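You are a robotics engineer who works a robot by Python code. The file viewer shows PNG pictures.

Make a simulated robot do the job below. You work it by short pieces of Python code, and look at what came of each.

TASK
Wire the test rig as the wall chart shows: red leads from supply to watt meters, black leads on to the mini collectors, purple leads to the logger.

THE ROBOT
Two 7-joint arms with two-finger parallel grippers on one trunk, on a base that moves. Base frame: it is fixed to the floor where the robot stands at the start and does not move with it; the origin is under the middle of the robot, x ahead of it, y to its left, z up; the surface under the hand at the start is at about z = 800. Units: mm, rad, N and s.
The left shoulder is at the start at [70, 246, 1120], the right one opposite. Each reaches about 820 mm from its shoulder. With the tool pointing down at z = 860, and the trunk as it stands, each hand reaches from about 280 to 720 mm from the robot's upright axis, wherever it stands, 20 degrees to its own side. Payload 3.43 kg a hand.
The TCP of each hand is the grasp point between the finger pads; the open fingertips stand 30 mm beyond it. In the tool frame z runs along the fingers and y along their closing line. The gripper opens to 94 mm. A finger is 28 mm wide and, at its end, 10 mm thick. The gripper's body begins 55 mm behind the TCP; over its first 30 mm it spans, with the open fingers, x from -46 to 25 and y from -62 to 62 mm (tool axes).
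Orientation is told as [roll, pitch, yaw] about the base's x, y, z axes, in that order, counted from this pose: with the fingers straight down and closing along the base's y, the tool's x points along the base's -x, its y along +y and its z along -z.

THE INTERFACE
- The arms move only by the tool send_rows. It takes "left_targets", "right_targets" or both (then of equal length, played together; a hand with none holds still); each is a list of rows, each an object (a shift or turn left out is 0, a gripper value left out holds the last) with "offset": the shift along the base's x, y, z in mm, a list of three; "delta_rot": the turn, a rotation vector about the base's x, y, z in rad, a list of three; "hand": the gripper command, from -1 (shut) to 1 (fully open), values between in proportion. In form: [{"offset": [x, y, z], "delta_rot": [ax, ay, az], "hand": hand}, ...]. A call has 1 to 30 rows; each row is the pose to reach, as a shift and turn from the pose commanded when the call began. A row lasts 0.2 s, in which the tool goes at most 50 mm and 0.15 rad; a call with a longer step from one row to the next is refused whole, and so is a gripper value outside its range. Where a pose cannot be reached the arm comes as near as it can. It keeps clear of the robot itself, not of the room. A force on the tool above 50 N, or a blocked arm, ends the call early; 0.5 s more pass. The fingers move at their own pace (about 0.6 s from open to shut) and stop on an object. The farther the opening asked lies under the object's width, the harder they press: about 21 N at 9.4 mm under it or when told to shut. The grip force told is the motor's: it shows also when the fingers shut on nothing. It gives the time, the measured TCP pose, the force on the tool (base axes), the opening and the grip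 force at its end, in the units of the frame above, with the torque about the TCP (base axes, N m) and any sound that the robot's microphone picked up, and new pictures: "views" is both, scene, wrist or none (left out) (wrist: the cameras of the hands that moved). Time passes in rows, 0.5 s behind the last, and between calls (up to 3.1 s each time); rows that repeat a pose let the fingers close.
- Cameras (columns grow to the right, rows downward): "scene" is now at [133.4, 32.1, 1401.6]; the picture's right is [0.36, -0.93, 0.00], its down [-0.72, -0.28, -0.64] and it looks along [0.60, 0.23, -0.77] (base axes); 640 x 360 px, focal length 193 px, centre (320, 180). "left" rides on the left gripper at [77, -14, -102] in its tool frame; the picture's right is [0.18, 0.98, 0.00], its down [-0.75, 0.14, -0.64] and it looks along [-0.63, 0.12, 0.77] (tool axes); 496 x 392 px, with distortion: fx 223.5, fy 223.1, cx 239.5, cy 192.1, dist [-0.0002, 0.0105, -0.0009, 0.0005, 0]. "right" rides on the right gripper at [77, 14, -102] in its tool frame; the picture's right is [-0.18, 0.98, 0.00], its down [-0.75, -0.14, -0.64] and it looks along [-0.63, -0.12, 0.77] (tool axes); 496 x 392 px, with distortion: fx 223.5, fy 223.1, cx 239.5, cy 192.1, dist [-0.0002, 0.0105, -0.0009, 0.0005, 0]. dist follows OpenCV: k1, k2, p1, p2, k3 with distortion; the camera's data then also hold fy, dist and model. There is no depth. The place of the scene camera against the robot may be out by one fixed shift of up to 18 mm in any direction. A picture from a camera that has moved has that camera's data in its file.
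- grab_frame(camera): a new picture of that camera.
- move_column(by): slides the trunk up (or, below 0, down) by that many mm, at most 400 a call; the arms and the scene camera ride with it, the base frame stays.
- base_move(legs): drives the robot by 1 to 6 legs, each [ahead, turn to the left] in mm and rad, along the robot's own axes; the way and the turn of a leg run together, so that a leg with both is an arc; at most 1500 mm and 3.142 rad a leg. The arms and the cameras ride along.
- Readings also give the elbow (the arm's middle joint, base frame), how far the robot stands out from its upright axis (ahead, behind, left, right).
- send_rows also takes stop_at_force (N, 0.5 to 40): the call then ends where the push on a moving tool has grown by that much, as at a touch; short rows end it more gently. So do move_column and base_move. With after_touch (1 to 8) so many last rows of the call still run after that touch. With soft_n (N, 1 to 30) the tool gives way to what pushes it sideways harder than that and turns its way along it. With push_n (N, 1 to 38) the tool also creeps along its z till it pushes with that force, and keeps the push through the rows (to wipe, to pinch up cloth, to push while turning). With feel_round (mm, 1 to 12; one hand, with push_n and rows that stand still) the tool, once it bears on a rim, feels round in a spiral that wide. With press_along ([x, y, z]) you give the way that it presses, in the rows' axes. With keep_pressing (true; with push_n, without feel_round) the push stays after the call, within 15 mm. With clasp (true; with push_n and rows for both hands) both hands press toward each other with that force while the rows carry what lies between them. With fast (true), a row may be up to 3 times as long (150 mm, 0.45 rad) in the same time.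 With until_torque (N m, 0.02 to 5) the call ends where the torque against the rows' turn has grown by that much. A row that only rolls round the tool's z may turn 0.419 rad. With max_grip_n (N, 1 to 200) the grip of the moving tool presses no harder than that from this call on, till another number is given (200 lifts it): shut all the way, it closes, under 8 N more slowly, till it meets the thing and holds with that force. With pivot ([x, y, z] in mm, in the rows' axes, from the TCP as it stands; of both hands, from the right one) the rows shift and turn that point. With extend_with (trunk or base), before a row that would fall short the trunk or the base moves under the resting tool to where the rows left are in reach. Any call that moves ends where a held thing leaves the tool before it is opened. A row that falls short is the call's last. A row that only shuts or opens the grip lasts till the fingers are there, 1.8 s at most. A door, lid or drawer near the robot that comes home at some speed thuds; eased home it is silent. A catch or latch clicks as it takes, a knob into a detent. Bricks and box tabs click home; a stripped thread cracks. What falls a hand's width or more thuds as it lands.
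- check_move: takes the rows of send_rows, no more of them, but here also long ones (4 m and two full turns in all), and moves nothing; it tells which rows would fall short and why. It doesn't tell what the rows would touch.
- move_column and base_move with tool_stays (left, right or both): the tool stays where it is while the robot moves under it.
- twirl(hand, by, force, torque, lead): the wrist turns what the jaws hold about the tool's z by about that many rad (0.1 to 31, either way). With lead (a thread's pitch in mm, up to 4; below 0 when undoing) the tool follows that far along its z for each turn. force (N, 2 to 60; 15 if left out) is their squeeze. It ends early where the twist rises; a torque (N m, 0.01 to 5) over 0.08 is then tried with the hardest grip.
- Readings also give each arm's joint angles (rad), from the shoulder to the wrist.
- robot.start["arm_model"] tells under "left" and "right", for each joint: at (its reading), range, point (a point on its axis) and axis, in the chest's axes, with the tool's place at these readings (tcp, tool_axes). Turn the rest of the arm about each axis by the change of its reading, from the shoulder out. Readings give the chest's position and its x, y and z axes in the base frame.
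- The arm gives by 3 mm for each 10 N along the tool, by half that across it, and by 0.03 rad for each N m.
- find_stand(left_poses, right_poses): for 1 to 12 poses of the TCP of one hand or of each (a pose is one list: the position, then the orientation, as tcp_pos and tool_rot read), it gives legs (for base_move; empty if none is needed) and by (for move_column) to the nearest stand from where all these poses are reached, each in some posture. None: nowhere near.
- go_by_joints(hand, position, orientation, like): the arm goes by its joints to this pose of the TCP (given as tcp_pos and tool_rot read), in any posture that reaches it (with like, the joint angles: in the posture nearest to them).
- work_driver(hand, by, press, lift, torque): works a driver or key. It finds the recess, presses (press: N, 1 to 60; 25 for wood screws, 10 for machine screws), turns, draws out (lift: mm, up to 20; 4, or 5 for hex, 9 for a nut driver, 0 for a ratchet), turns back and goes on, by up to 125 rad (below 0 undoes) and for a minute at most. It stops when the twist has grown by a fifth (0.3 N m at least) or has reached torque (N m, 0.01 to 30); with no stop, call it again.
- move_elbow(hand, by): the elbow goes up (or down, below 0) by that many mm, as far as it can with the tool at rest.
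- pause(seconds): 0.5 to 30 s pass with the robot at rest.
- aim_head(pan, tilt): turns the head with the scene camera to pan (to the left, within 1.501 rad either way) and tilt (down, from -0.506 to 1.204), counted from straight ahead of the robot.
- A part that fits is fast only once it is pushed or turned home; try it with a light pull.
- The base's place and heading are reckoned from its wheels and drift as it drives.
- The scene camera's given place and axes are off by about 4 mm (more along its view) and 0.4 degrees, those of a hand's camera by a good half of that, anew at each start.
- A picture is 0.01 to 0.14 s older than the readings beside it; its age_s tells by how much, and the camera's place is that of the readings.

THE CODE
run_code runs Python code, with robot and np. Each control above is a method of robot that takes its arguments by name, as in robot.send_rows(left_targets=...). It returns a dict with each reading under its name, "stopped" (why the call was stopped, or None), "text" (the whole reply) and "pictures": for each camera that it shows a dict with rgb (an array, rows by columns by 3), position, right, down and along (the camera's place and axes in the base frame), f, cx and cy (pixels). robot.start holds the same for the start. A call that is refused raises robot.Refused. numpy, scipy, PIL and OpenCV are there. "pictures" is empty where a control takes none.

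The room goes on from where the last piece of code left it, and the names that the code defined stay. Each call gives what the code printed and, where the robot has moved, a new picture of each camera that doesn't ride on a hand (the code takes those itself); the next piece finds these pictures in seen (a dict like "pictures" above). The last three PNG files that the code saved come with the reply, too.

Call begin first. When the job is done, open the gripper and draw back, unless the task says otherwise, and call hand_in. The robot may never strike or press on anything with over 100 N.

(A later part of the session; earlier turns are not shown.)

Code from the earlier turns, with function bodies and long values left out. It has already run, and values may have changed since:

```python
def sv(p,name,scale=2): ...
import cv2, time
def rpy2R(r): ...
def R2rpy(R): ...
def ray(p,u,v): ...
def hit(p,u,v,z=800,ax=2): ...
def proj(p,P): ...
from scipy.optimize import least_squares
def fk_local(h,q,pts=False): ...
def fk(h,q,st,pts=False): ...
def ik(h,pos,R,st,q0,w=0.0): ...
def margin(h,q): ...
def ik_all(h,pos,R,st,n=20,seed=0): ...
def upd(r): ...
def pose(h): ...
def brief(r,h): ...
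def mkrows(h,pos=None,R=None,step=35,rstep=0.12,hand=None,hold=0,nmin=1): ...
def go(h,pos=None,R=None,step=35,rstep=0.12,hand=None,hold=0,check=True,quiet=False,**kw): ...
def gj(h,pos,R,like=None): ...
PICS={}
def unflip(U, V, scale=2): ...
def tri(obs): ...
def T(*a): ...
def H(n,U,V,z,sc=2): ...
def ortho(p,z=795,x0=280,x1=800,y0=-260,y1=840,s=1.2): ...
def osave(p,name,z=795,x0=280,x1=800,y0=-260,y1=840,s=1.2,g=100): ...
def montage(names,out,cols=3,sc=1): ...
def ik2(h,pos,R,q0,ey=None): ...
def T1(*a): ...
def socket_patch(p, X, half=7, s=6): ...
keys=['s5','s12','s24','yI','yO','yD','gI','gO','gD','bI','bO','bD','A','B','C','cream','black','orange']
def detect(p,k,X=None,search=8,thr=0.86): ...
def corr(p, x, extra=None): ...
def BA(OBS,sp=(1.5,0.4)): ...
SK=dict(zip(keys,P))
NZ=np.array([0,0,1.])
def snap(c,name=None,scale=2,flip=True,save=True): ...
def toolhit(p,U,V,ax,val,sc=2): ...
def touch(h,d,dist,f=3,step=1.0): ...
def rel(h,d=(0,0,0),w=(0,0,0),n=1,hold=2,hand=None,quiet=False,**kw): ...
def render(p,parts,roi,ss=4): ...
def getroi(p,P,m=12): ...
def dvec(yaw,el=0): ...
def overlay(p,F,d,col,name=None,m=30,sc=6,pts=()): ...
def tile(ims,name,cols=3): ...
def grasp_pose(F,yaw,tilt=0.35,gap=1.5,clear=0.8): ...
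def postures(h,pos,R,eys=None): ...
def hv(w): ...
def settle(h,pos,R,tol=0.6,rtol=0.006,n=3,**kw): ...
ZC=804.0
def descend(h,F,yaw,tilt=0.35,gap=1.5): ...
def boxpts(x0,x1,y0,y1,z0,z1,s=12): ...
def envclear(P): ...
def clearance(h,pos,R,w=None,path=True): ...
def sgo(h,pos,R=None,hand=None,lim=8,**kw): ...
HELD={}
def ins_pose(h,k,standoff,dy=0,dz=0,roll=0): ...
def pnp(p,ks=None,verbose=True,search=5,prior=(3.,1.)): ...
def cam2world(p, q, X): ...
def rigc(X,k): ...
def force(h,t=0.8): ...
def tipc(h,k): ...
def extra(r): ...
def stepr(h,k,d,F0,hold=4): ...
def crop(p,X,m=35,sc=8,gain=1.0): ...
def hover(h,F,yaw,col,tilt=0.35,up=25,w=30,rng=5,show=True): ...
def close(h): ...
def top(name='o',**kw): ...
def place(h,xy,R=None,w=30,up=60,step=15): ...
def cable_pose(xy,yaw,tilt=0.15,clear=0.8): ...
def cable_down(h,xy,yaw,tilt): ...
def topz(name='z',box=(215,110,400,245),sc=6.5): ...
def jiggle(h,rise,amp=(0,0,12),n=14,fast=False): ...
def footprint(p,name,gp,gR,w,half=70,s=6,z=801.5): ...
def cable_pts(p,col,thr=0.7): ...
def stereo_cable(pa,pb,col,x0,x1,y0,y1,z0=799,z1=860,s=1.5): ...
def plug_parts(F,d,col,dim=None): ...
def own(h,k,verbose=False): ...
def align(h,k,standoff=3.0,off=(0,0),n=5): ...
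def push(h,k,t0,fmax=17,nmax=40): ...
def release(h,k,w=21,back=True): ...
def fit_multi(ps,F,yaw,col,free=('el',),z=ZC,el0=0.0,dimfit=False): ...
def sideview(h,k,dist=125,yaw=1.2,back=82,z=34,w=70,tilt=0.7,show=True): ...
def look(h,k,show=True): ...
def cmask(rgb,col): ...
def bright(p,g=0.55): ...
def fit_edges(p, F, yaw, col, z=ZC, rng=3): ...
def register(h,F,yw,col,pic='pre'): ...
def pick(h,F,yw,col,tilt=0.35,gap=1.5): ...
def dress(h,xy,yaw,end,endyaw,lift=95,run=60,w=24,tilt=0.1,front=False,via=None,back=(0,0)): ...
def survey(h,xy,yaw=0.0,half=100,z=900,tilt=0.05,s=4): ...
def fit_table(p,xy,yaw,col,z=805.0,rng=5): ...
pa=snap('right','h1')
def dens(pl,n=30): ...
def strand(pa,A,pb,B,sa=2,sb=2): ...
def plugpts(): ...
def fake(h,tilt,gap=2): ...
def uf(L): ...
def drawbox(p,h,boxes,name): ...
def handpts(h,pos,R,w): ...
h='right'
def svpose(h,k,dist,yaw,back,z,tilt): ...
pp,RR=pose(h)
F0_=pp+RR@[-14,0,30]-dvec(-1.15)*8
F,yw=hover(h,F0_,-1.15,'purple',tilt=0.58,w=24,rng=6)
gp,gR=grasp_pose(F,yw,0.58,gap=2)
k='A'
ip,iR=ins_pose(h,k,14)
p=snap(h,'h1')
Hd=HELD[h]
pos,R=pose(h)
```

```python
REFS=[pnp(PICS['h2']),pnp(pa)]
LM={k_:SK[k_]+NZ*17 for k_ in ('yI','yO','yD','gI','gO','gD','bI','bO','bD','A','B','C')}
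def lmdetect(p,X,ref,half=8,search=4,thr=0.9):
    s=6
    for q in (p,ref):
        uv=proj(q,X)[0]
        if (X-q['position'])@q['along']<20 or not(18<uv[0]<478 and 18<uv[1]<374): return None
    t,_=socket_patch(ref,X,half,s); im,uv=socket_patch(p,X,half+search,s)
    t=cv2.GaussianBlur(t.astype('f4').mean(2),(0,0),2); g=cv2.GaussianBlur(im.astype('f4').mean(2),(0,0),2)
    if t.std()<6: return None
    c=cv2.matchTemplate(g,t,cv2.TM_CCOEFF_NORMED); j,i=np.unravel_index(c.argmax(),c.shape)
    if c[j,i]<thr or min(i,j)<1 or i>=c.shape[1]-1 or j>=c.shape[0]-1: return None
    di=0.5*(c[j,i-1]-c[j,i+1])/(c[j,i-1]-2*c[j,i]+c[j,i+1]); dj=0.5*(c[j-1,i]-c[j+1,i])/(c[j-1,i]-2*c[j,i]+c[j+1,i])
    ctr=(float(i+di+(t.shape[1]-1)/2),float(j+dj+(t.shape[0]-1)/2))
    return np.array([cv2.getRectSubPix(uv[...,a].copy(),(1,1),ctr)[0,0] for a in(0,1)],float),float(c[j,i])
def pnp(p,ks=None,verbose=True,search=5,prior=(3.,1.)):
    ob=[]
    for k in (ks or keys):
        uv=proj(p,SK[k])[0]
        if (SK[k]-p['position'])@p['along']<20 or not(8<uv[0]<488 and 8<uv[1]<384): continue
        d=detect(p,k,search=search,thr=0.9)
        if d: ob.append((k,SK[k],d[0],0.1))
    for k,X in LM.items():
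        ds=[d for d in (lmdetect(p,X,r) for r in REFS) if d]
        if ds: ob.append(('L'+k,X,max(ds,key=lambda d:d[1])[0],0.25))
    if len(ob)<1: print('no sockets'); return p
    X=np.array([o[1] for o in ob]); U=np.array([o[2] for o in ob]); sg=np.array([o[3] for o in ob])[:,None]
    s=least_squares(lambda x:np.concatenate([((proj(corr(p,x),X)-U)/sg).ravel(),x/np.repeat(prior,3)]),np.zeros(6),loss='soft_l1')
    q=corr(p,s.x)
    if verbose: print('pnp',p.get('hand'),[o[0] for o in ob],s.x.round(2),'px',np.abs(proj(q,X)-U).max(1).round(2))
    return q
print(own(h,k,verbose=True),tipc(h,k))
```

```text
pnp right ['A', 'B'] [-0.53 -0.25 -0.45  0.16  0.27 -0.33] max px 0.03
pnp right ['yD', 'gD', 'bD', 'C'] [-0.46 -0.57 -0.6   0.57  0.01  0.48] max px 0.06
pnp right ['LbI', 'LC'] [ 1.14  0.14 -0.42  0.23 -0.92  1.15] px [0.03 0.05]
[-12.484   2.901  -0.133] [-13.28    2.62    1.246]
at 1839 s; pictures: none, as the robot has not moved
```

```python
t=align(h,k,standoff=2.5,off=(0.3,-0.2),n=5); ok=push(h,k,own(h,k))
p=snap(h,'h1')
if ok: release(h,k,w=20)
p=snap(h,'h3')
```

```text
pnp right ['LbI', 'LC'] [ 1.15  0.14 -0.41  0.23 -0.92  1.15] px [0.03 0.05]
own [-12.48   2.9   -0.13] arm [-13.28   2.62   1.25]
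own [-3.81 -1.18 -1.83] arm [-3.53 -1.58 -1.45]
own [-1.91 -3.13  0.64] arm [-2.79 -2.24  0.55]
own [-2.57 -0.03 -2.48] arm [-3.03  0.25 -1.85]
own [-3.29 -1.9  -0.23] arm [-2.95 -1.24  0.25]
1.1,0.1,-0.2:f0.1,-0.1,0.3 | 0.1,0.7,-0.8:f-1.3,-0.6,0.5 | 2.8,-0.2,-1.5:f-0.7,-0.0,0.9 | 4.4,1.3,-0.2:f-1.2,-0.6,0.3 | 4.4,-1.3,-0.4:f-2.2,0.3,-0.2 | 3.3,-1.5,0.9:f-3.4,0.5,-0.2 | 3.3,-1.5,0.9:f-3.5,0.1,0.2 | 5.6,0.1,-0.0:f-2.9,0.3,0.2 | 6.4,0.2,-0.6:f-3.1,0.3,-0.1 | 7.2,-0.3,-1.3:f-4.2,-0.1,0.1 | 7.5,-0.3,-1.4:f-5.0,0.2,0.3 | 8.6,-1.1,0.7:f-6.3,-0.4,0.4 | 8.9,-1.3,0.6:f-7.0,0.4,0.4 | 8.9,-0.3,-1.6:f-8.5,-1.1,0.5 | 9.0,-0.8,0.5:f-9.8,-0.4,-0.7 | 12.1,-0.6,-0.2:f-8.6,0.7,0.1 | 12.7,-1.0,0.8:f-8.0,-0.6,0.3['heard: snap'] | 13.2,-1.2,-0.5:f-8.1,-0.8,-0.0 | 13.6,-1.1,-0.6:f-8.8,-0.2,0.2 | 13.5,-1.2,-1.0:f-9.9,0.4,0.0 | 13.7,-1.2,-1.3:f-13.6,0.3,-0.5 | 15.3,-0.1,0.2:f-14.6,0.1,-0.3
own now [14.66 -0.53 -1.49] snap True w 10.2
pull test 15.0:f-5.8,0.3,0.2 | 15.0:f-1.2,1.7,0.0 | 14.7:f1.9,1.3,0.4 | 14.7:f-2.4
at 1878 s; pictures: scene, h1.png, h3.png
```

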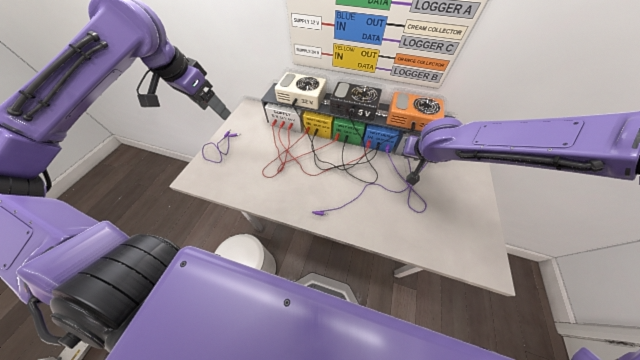

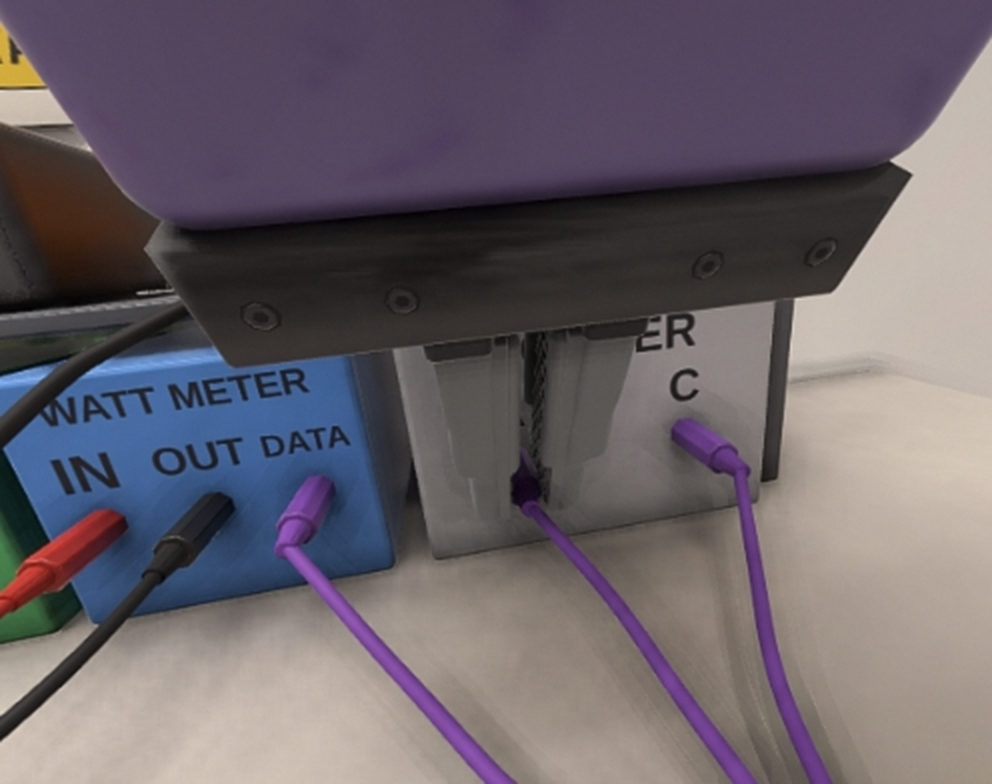

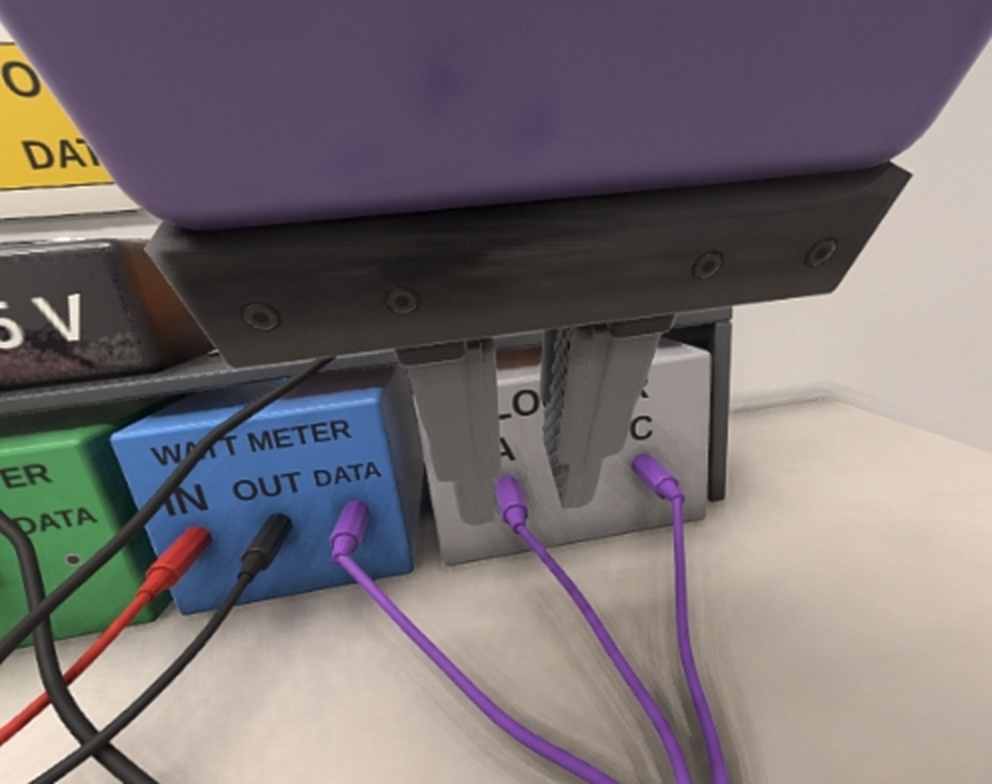

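```python
sgo(h,[490,90,950],rpy2R([0,-0.45,0.3]),quiet=True,stop_at_force=4)
p=survey(h,(400,270),yaw=1.9,half=95,z=890,s=5)
```

```text
at 1886 s; pictures: scene, o.png
```

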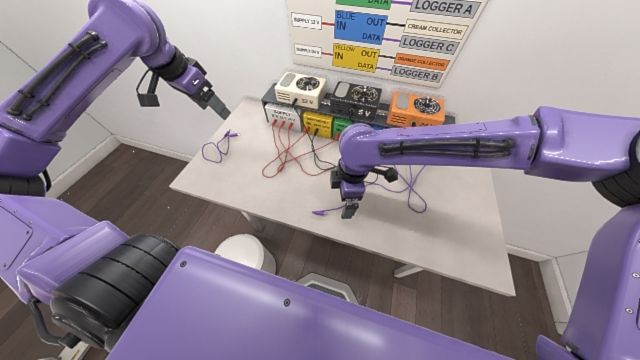

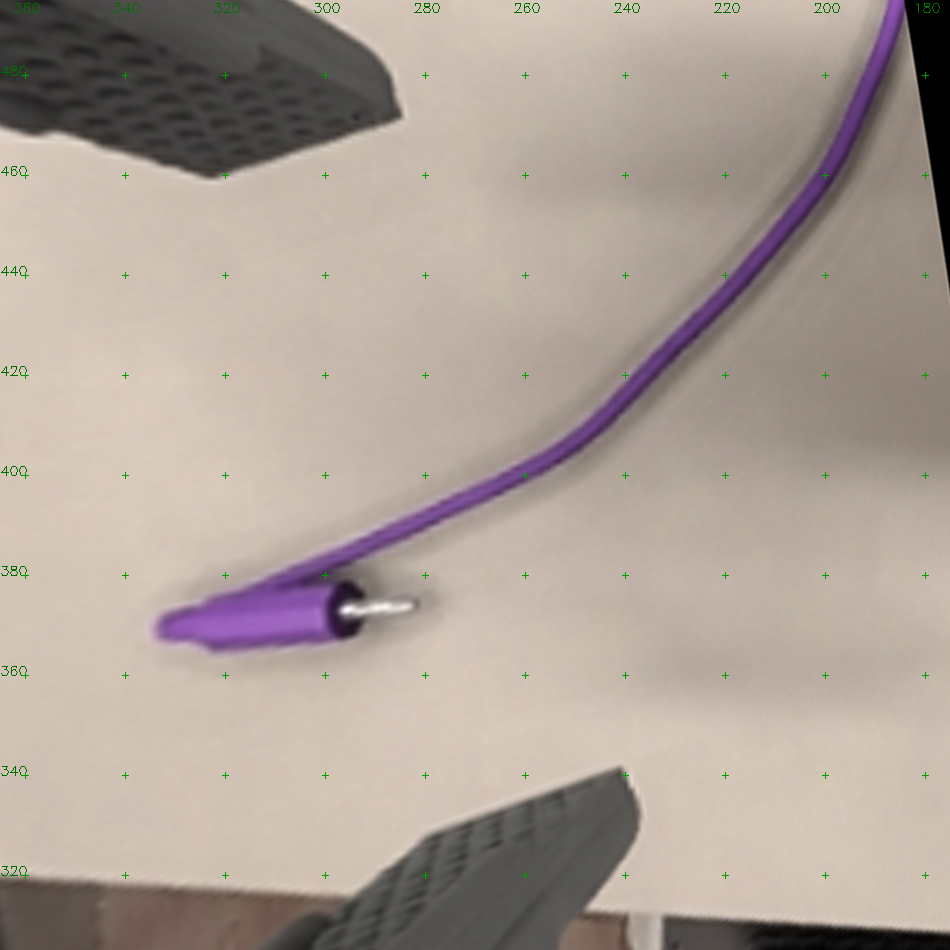

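```python
dress(h,(399,264),1.98,(405,175),1.55,lift=105,run=60,w=20,front=True)
p=survey(h,(410,250),yaw=1.55,half=95,z=895,s=5)
```

```text
low z 799.9636952407693 [ 0.592  0.596 -0.848]
grip 2.8 20.5 [-0.3, 0.1, 0.4]
at 1911 s; pictures: scene, o.png
```

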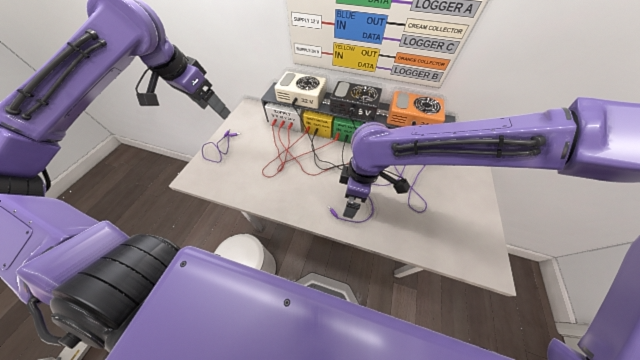

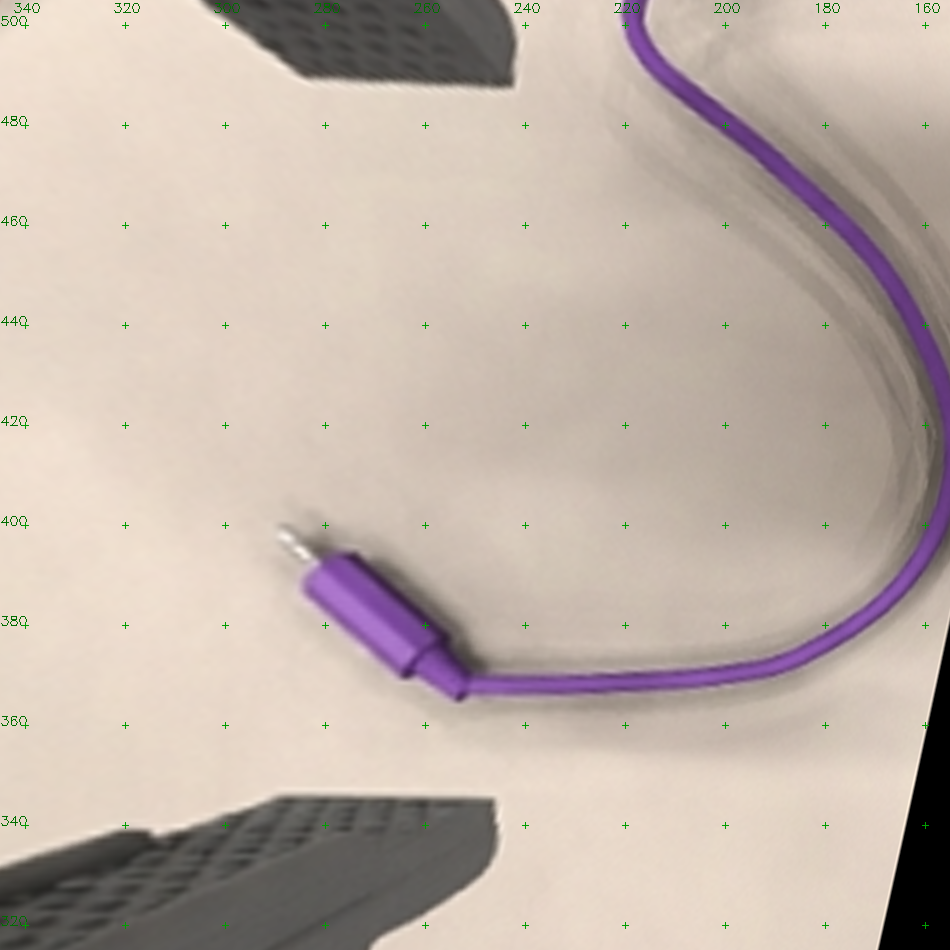

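```python
k='gD'
F,yw=hover(h,np.array([390.,278,804]),0.85,'purple',tilt=0.58,w=26,rng=6)
pick(h,F,yw,'purple',tilt=0.58,gap=1.8)
rel(h,[25,0,60],n=5,quiet=True,hold=0)
sgo(h,[480,280,910],rpy2R([0,-0.58,0.2]),step=20,quiet=True,stop_at_force=3)
ip,iR=ins_pose(h,k,60,dy=14); sgo(h,ip+[0,0,25],iR,step=15,quiet=True,stop_at_force=3)
p=snap(h,'h1')
```

```text
right pos [371.9, 256.1, 857.4] rot [-0.002, -0.579, 0.858] F [0.6, -0.4, 0.1] M [0.0, 0.03, 0.0] w 26.3 gf 0.1 q [ 2.21  0.28  0.91  2.36 -2.01 -0.72  1.71] | None ["right joints allow a turn about the tool's z of: [1.571, -5.76]"]
fit [387.39  276.848 804.   ] 0.871 0.94
err [-1.111 -0.727  0.534]
right pos [368.4, 253.0, 833.3] rot [-0.003, -0.576, 0.875] F [0.5, -0.4, 1.0] M [-0.03, -0.01, -0.01] w 26.2 gf 0.0 q [ 2.12  0.27  0.88  2.35 -2.12 -0.76  1.75] | stopped in row 11 (right hand): the force on the tool changed by as much as was asked; the commanded pose now lies on the row's line, as far along as the tool got ["right joints allow a turn about the tool's z of: [1.571, -5.76]", "stopped in row 11 (right hand): the force on the tool changed by as much as was asked; the commanded pose now lies on the row's line, as far along as the tool got"]
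corner z 800.5152398206632 xy err [ 0.289 -0.927]
grip 10.3 21.1 [-0.2, -0.7, -0.3]
plug in tool [-10.585  -0.573  41.199] [-0.839  0.003  0.545] 0.81 gap 3.2
at 1931 s; pictures: scene, fit.png, grip.png, h1.png
```

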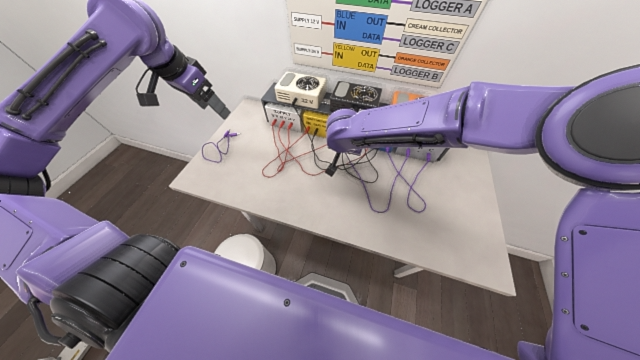

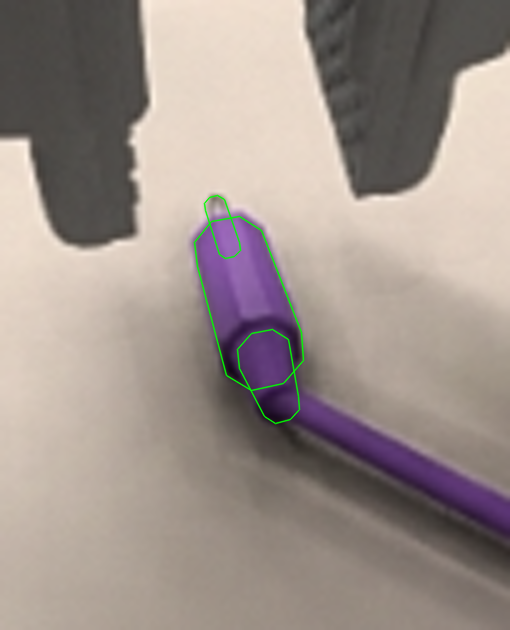

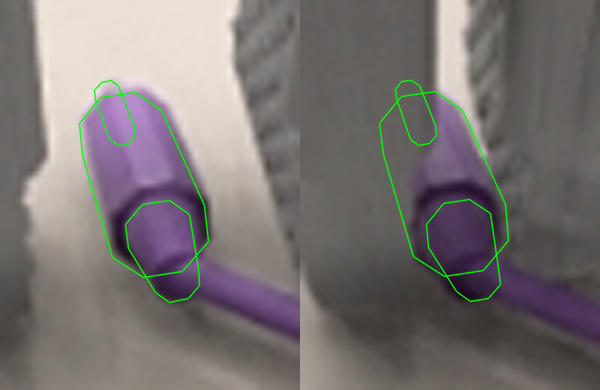

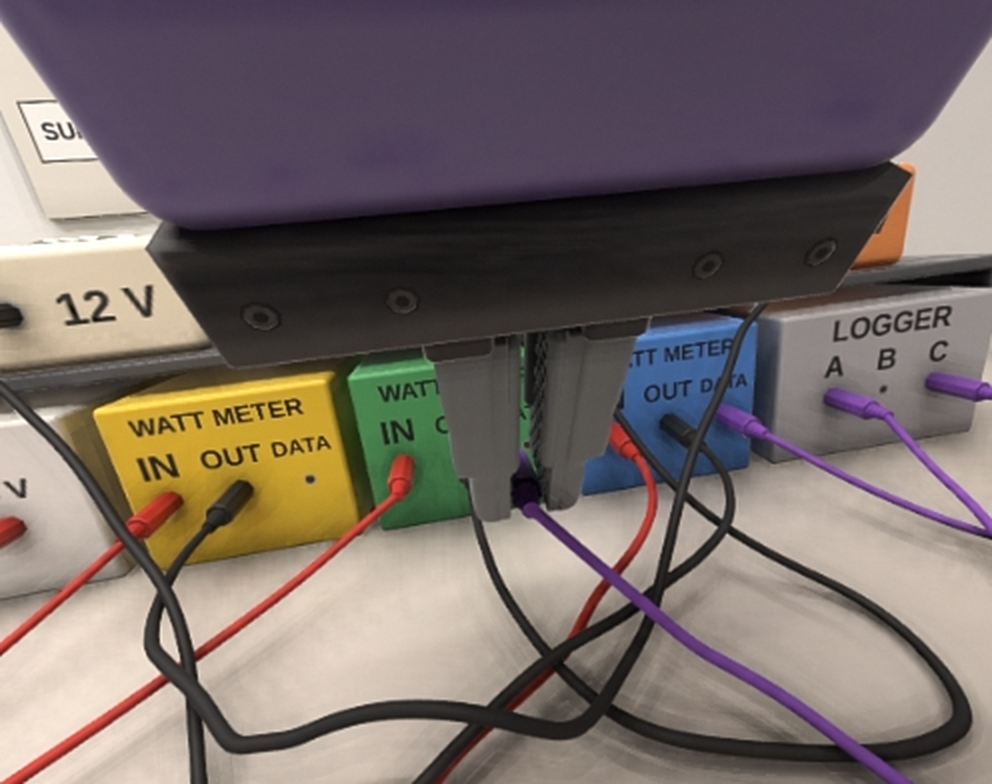

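```python
ip,iR=ins_pose(h,k,35,dy=3); r=sgo(h,ip+[0,0,6],iR,step=10,quiet=True,stop_at_force=3)
ip,iR=ins_pose(h,k,14); r=sgo(h,ip,iR,step=8,hold=2,stop_at_force=3)
print(own(h,k,verbose=True),tipc(h,k))
p=snap(h,'h1')
Hd=HELD[h]; pos,R=pose(h); overlay(bright(p,0.7),pos+R@Hd['F'],R@Hd['d'],'purple','m',m=14,sc=9)
```

```text
right pos [615.9, 253.5, 868.5] rot [-0.004, -0.576, -0.055] F [0.1, 0.1, -0.5] M [0.06, 0.02, 0.0] w 10.3 gf 21.1 q [ 2.09 -0.1   0.79  1.44 -1.27 -0.93  1.8 ] | None ["right joints allow a turn about the tool's z of: [1.222, -4.712]"]
pnp right ['yD', 'B', 'LyO', 'LgI', 'LgO', 'LA'] [ 0.2   1.37  0.78 -0.73  0.08 -0.63] px [0.08 0.01 0.07 0.36 0.39 0.05]
[-16.309  -0.689   1.434] [-15.647  -0.287   1.252]
at 1935 s; pictures: scene, h1.png, m.png
```

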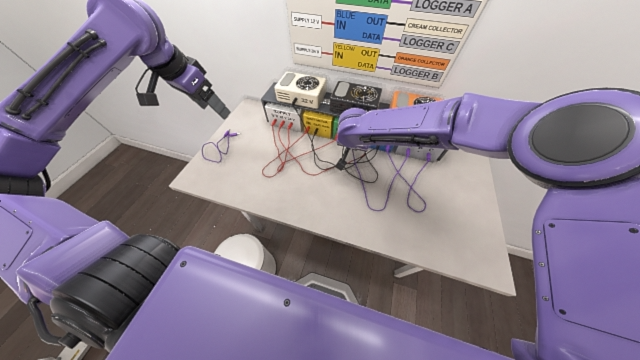

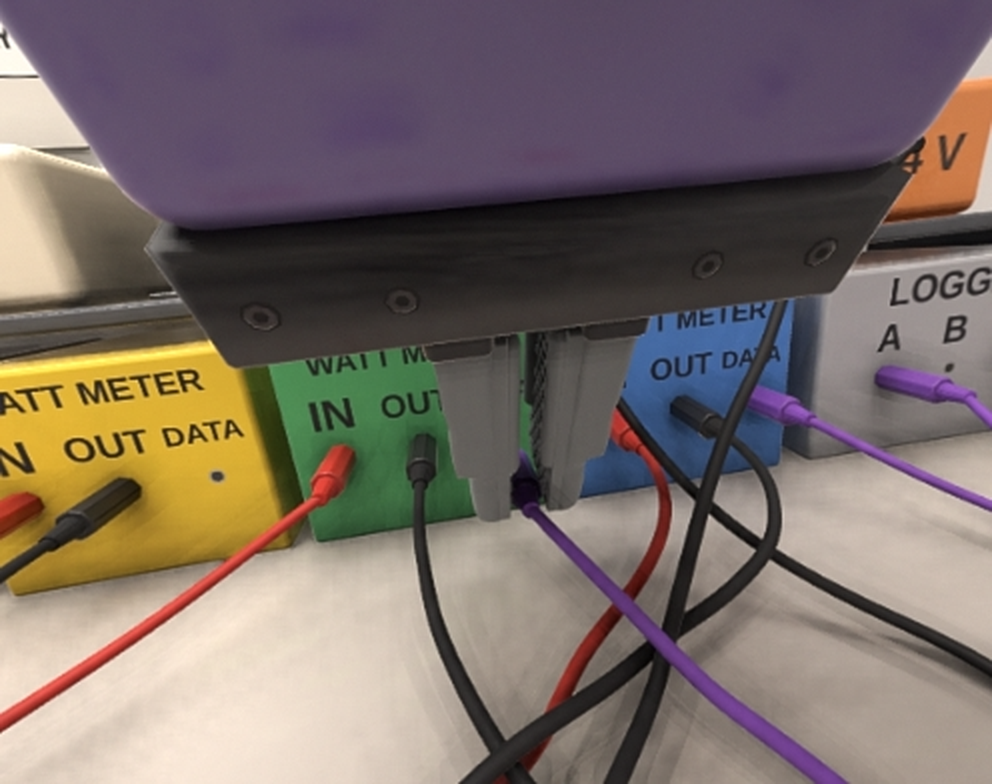

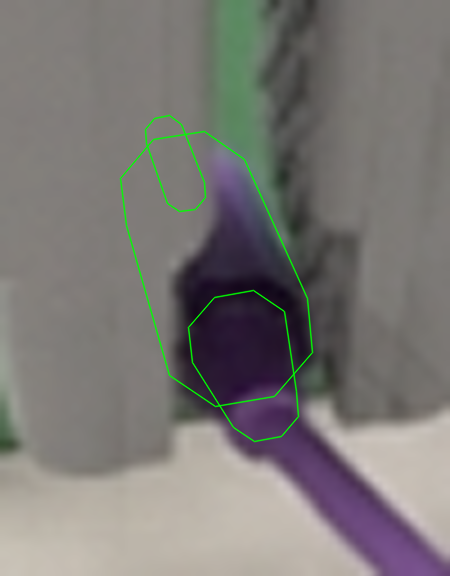

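```python
t=align(h,k,standoff=2.5,off=(0.5,1.2),n=5); ok=push(h,k,own(h,k))
p=snap(h,'h1')
if ok: release(h,k,w=20)
p=snap(h,'h3')
```

```text
pnp right ['yD', 'B', 'LyO', 'LgI', 'LgO', 'LA'] [ 0.2   1.41  0.81 -0.75  0.07 -0.63] px [0.08 0.01 0.07 0.35 0.39 0.06]
own [-16.31  -0.69   1.43] arm [-15.65  -0.29   1.25]
own [-1.75 -0.09 -1.93] arm [-0.8   0.96 -2.15]
own [-1.94 -0.37 -0.15] arm [-1.27  0.33  1.05]
-0.5,-1.9,-0.1:f-0.4,0.1,-0.3 | 0.6,-0.9,-0.2:f-0.1,-0.1,-0.2 | 0.7,-1.0,-0.1:f-2.7,0.5,-1.5 | 2.0,-1.9,-0.6:f-2.0,-0.7,-0.5 | 2.0,-1.9,-0.6:f-0.4,-0.8,-0.1 | 2.4,-1.7,0.1:f-2.1,0.1,0.1 | 4.0,-0.8,-0.6:f-3.8,0.4,0.0 | 5.6,-1.7,-0.5:f-3.6,-0.1,0.9 | 5.7,-1.6,-0.5:f-2.9,0.4,0.3 | 6.7,-2.0,-0.1:f-3.3,0.1,-0.2 | 7.1,-2.0,-0.4:f-4.3,-0.0,0.7 | 7.8,-1.0,-1.1:f-4.9,-0.1,0.1 | 8.5,-2.6,-1.0:f-6.7,0.2,0.1 | 8.9,-2.6,-1.0:f-8.8,0.0,-0.4 | 8.5,-2.1,-0.1:f-9.3,-0.2,0.4 | 8.9,-1.9,-0.1:f-9.9,-0.5,-0.9 | 12.4,-1.1,-1.6:f-9.3,0.5,0.4 | 12.0,-1.8,-1.9:f-8.0,1.3,0.6['heard: snap'] | 12.9,-1.3,-1.4:f-8.3,0.2,-1.3 | 13.3,-1.1,-1.4:f-9.1,-0.8,-0.3 | 12.3,-1.6,-1.7:f-11.8,-1.2,0.0 | 12.5,-1.5,-1.8:f-13.4,-0.5,-0.4 | 14.0,-0.6,-1.7:f-14.6,-0.7,-0.4
own now [14.74  0.22 -0.62] snap True w 10.3
pull test 14.8:f-6.2,1.3,-0.6 | 15.3:f0.6,3.1,0.3 | 15.3:f2.8,3.5,0.3 | 15.2:f-2.7
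at 1973 s; pictures: scene, h1.png, h3.png
```

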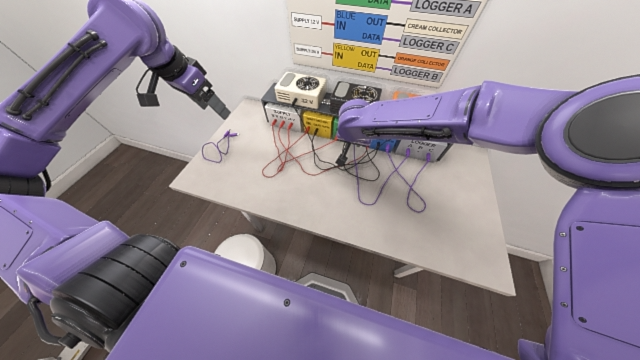

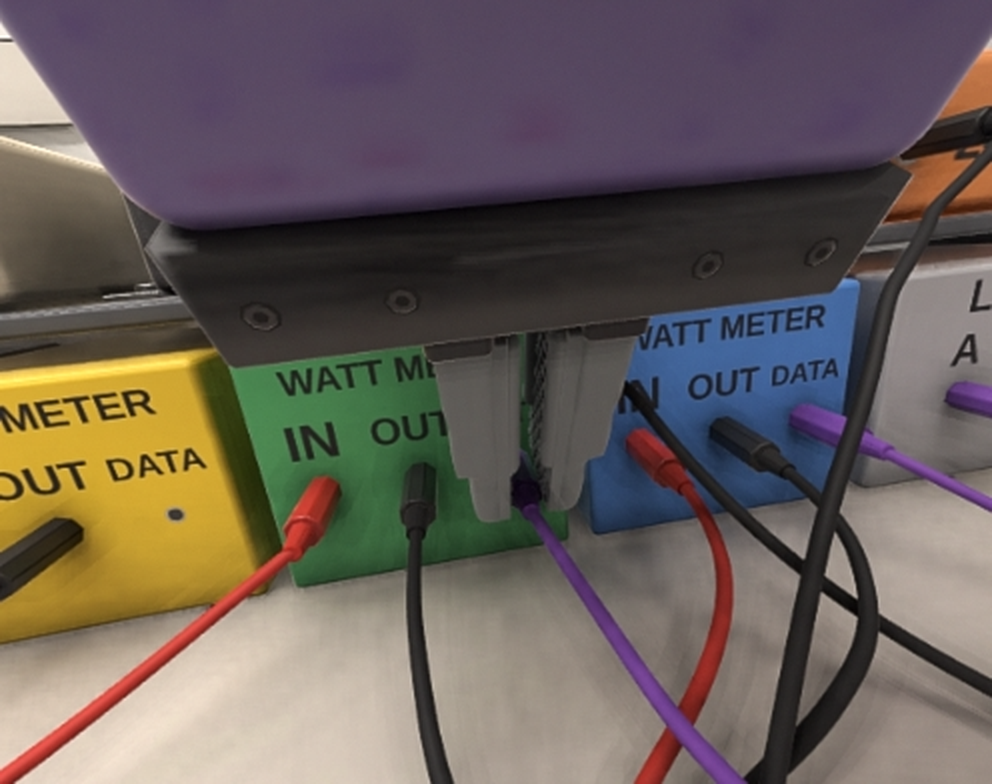

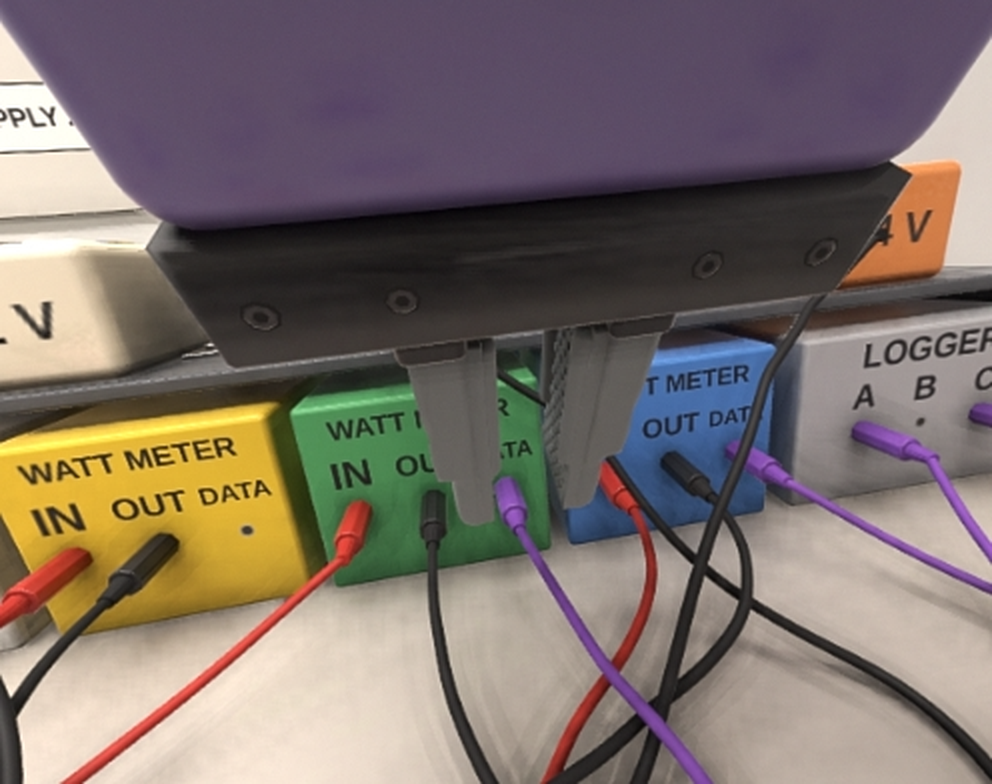

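```python
sgo(h,[510,255,950],rpy2R([0,-0.5,0.0]),quiet=True,stop_at_force=4)
sgo(h,[480,-60,990],rpy2R([0,-0.35,0.5]),hand=hv(70),quiet=True)
top('o2')
p=survey('left',(555,745),yaw=-0.2,half=110,z=930,s=4.5)
snap('left','h1');
```

```text
at 1982 s; pictures: scene, o2.png, o.png, h1.png
```

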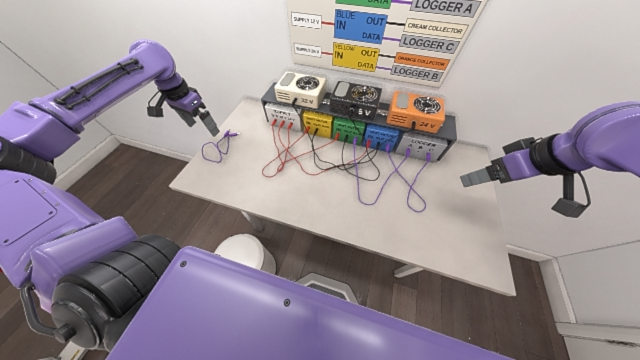

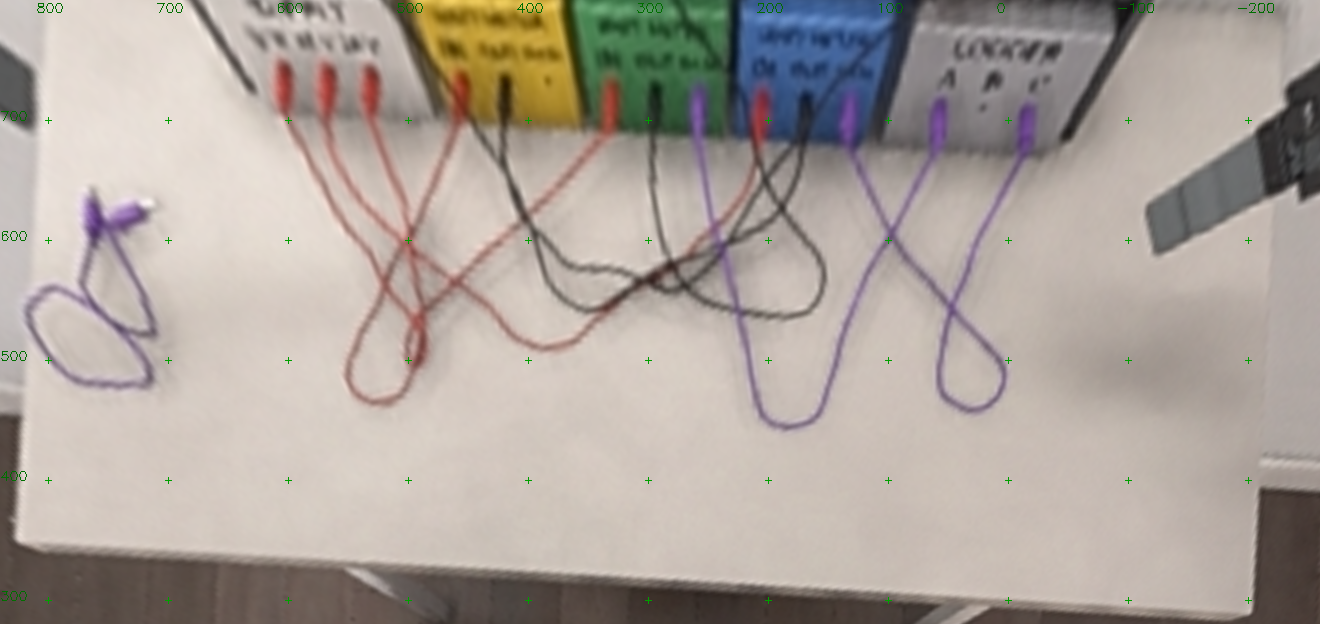

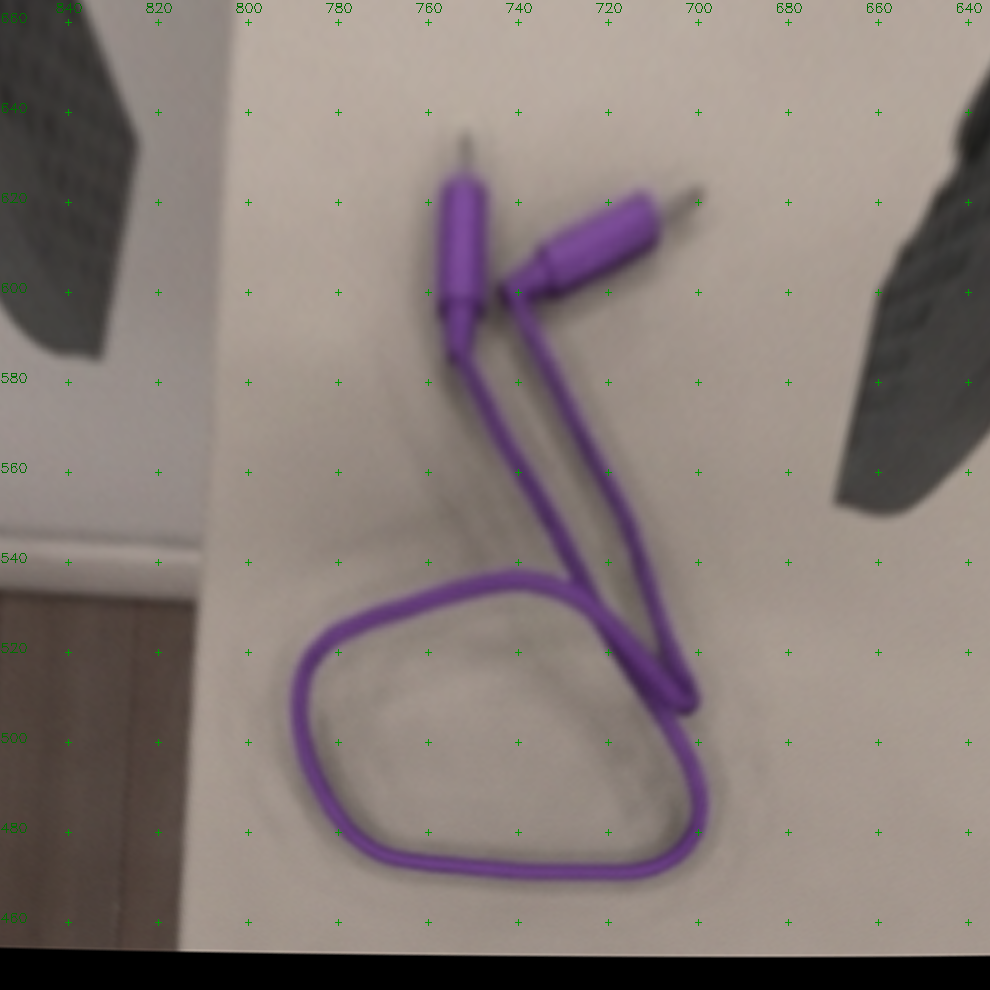

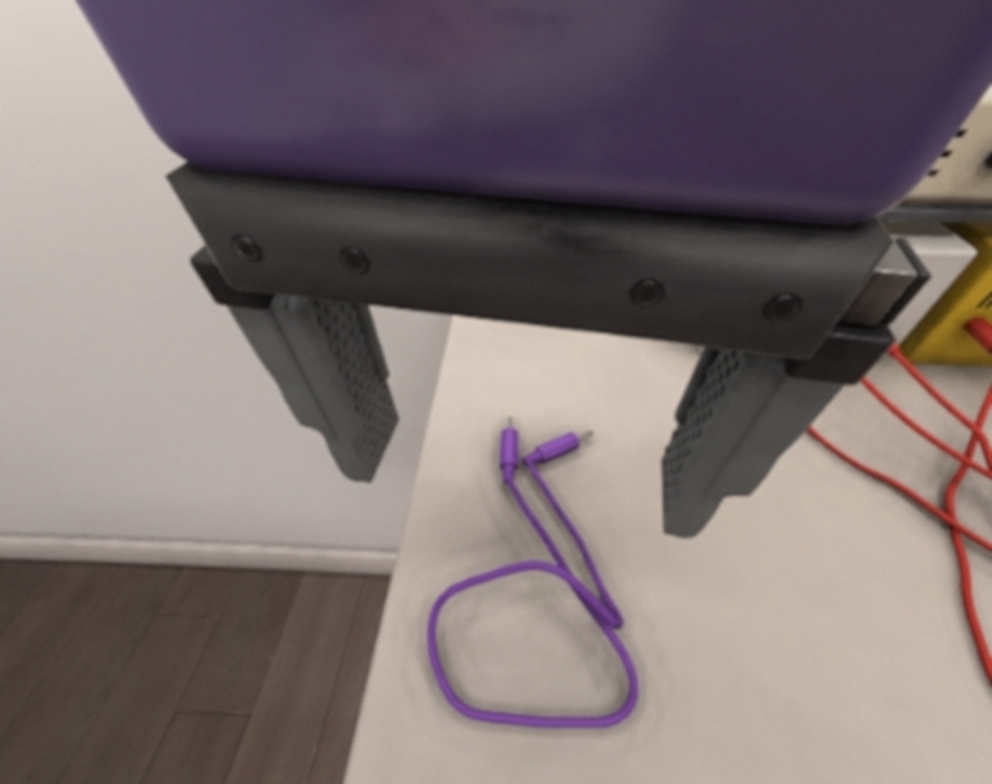

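```python
h='left'
F,yw,q=fit_table(p,np.array([615.,711.]),-1.1,'purple',z=804.5,rng=4); print(F,yw,q)
gp,gR=grasp_pose(F,yw,0.25,gap=-8)
sgo(h,gp+[0,0,25],gR,hand=hv(22),hold=2)
p=snap(h,'hov'); F,yw,q=fit_table(p,F,yw,'purple',z=ZC,rng=3); print(F,yw,q)
gp,gR=grasp_pose(F,yw,0.25,gap=-8)
osave(p,'o',z=803,x0=560,x1=660,y0=680,y1=780,s=7,g=10); footprint(p,'o',gp,gR,22)
```

```text
[615.485 712.368 804.5  ] -1.0592648906978264 1.1
left pos [609.0, 723.7, 860.0] rot [0.007, -0.248, -1.063] F [-0.2, 0.5, -0.5] M [0.01, 0.03, -0.03] w 21.7 gf 0.0 q [ 1.98  1.13  0.84  1.16 -0.63 -1.43 -0.74] | None ["left joints allow a turn about the tool's z of: [2.269, -4.363]"]
[616.881 713.231 804.   ] -1.081870958687895 1.09
at 1984 s; pictures: scene, hov.png, o.png
```

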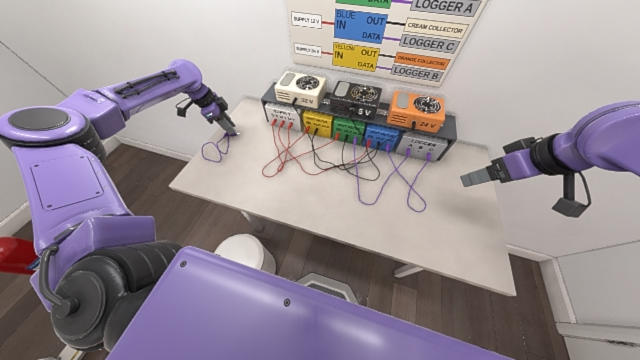

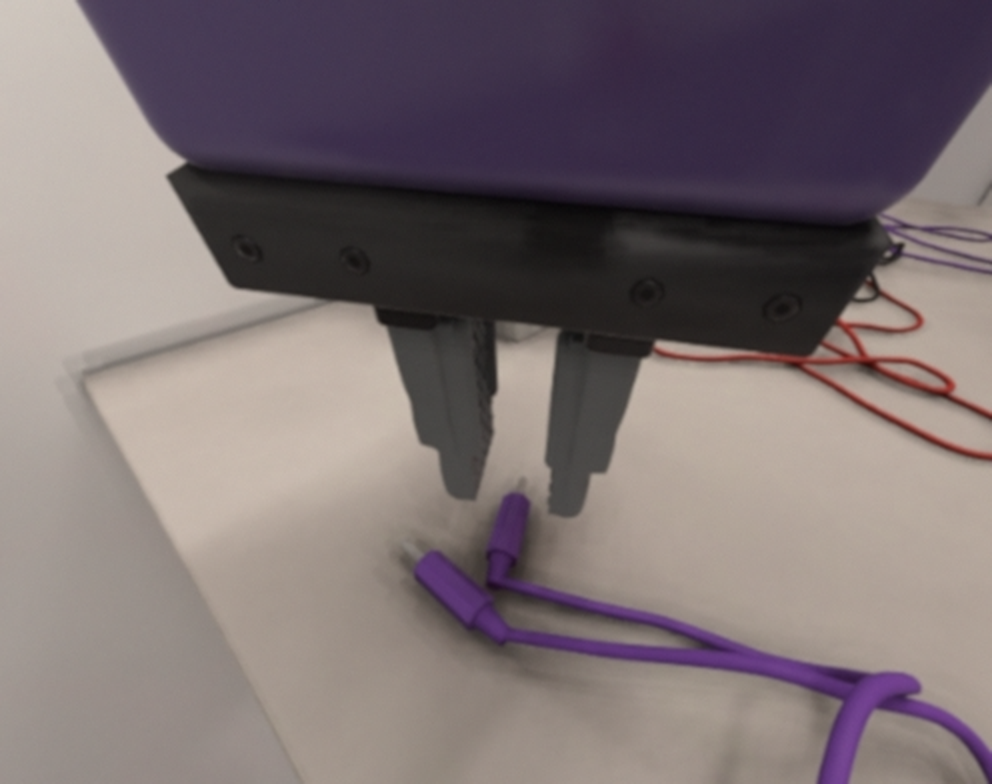

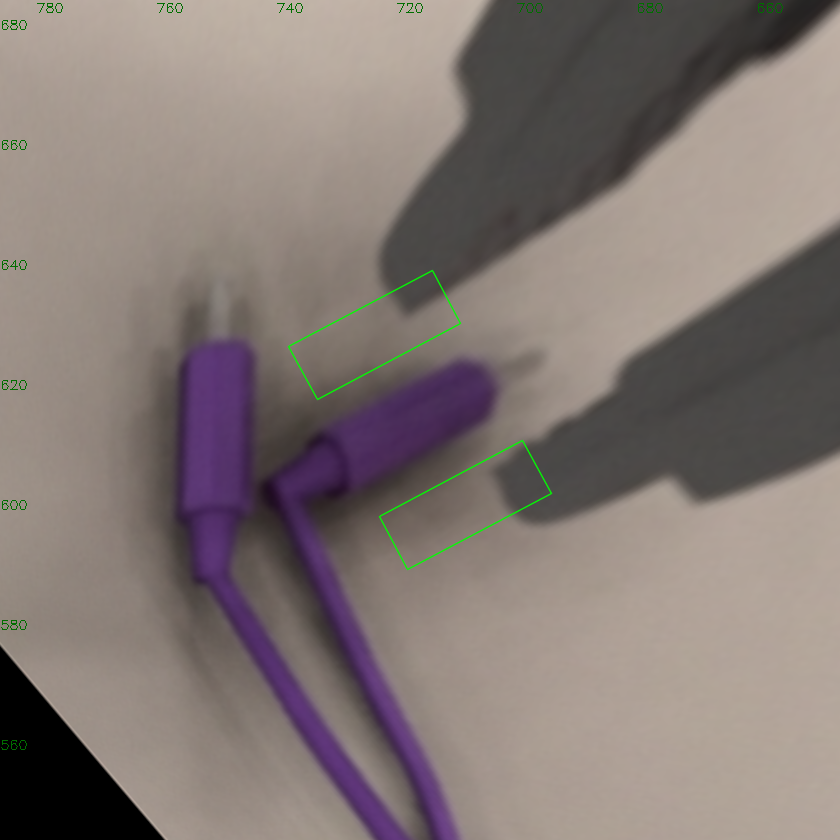

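```python
descend(h,F,yw,tilt=0.25,gap=-8); close(h)
pp,RR=pose(h)
r=sgo(h,pp+[-15,-25,60],RR,step=12,stop_at_force=3,quiet=True)
r=sgo(h,[500,620,930],rpy2R([0,-0.25,-1.5]),step=15,stop_at_force=3,quiet=True)
top('o2')
r=sgo(h,[420,520,900],rpy2R([0,-0.25,-1.9]),step=15,stop_at_force=3)
top()
```

```text
err [ 2.519 -0.096 -0.131]
left pos [613.1, 724.4, 832.2] rot [-0.003, -0.254, -1.086] F [0.3, 0.2, 0.2] M [0.0, -0.01, -0.02] w 21.7 gf 0.0 q [ 1.9   1.09  0.84  1.09 -0.58 -1.38 -0.84] | stopped in row 12 (left hand): the force on the tool changed by as much as was asked; the commanded pose now lies on the row's line, as far along as the tool got ["left joints allow a turn about the tool's z of: [2.269, -4.363]", "stopped in row 12 (left hand): the force on the tool changed by as much as was asked; the commanded pose now lies on the row's line, as far along as the tool got"]
corner z 799.6447922804462 xy err [ 2.319 -0.296]
grip 10.0 21.2 [-0.5, 0.0, 0.1]
left pos [420.4, 519.2, 900.6] rot [0.002, -0.247, -1.899] F [0.0, 0.2, -0.5] M [-0.03, -0.02, 0.02] w 10.0 gf 21.2 q [ 2.37  1.49  0.77  2.21 -0.77 -1.72 -0.65] | None ["left joints allow a turn about the tool's z of: [2.269, -3.665]"]
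at 2007 s; pictures: scene, o2.png, o.png
```

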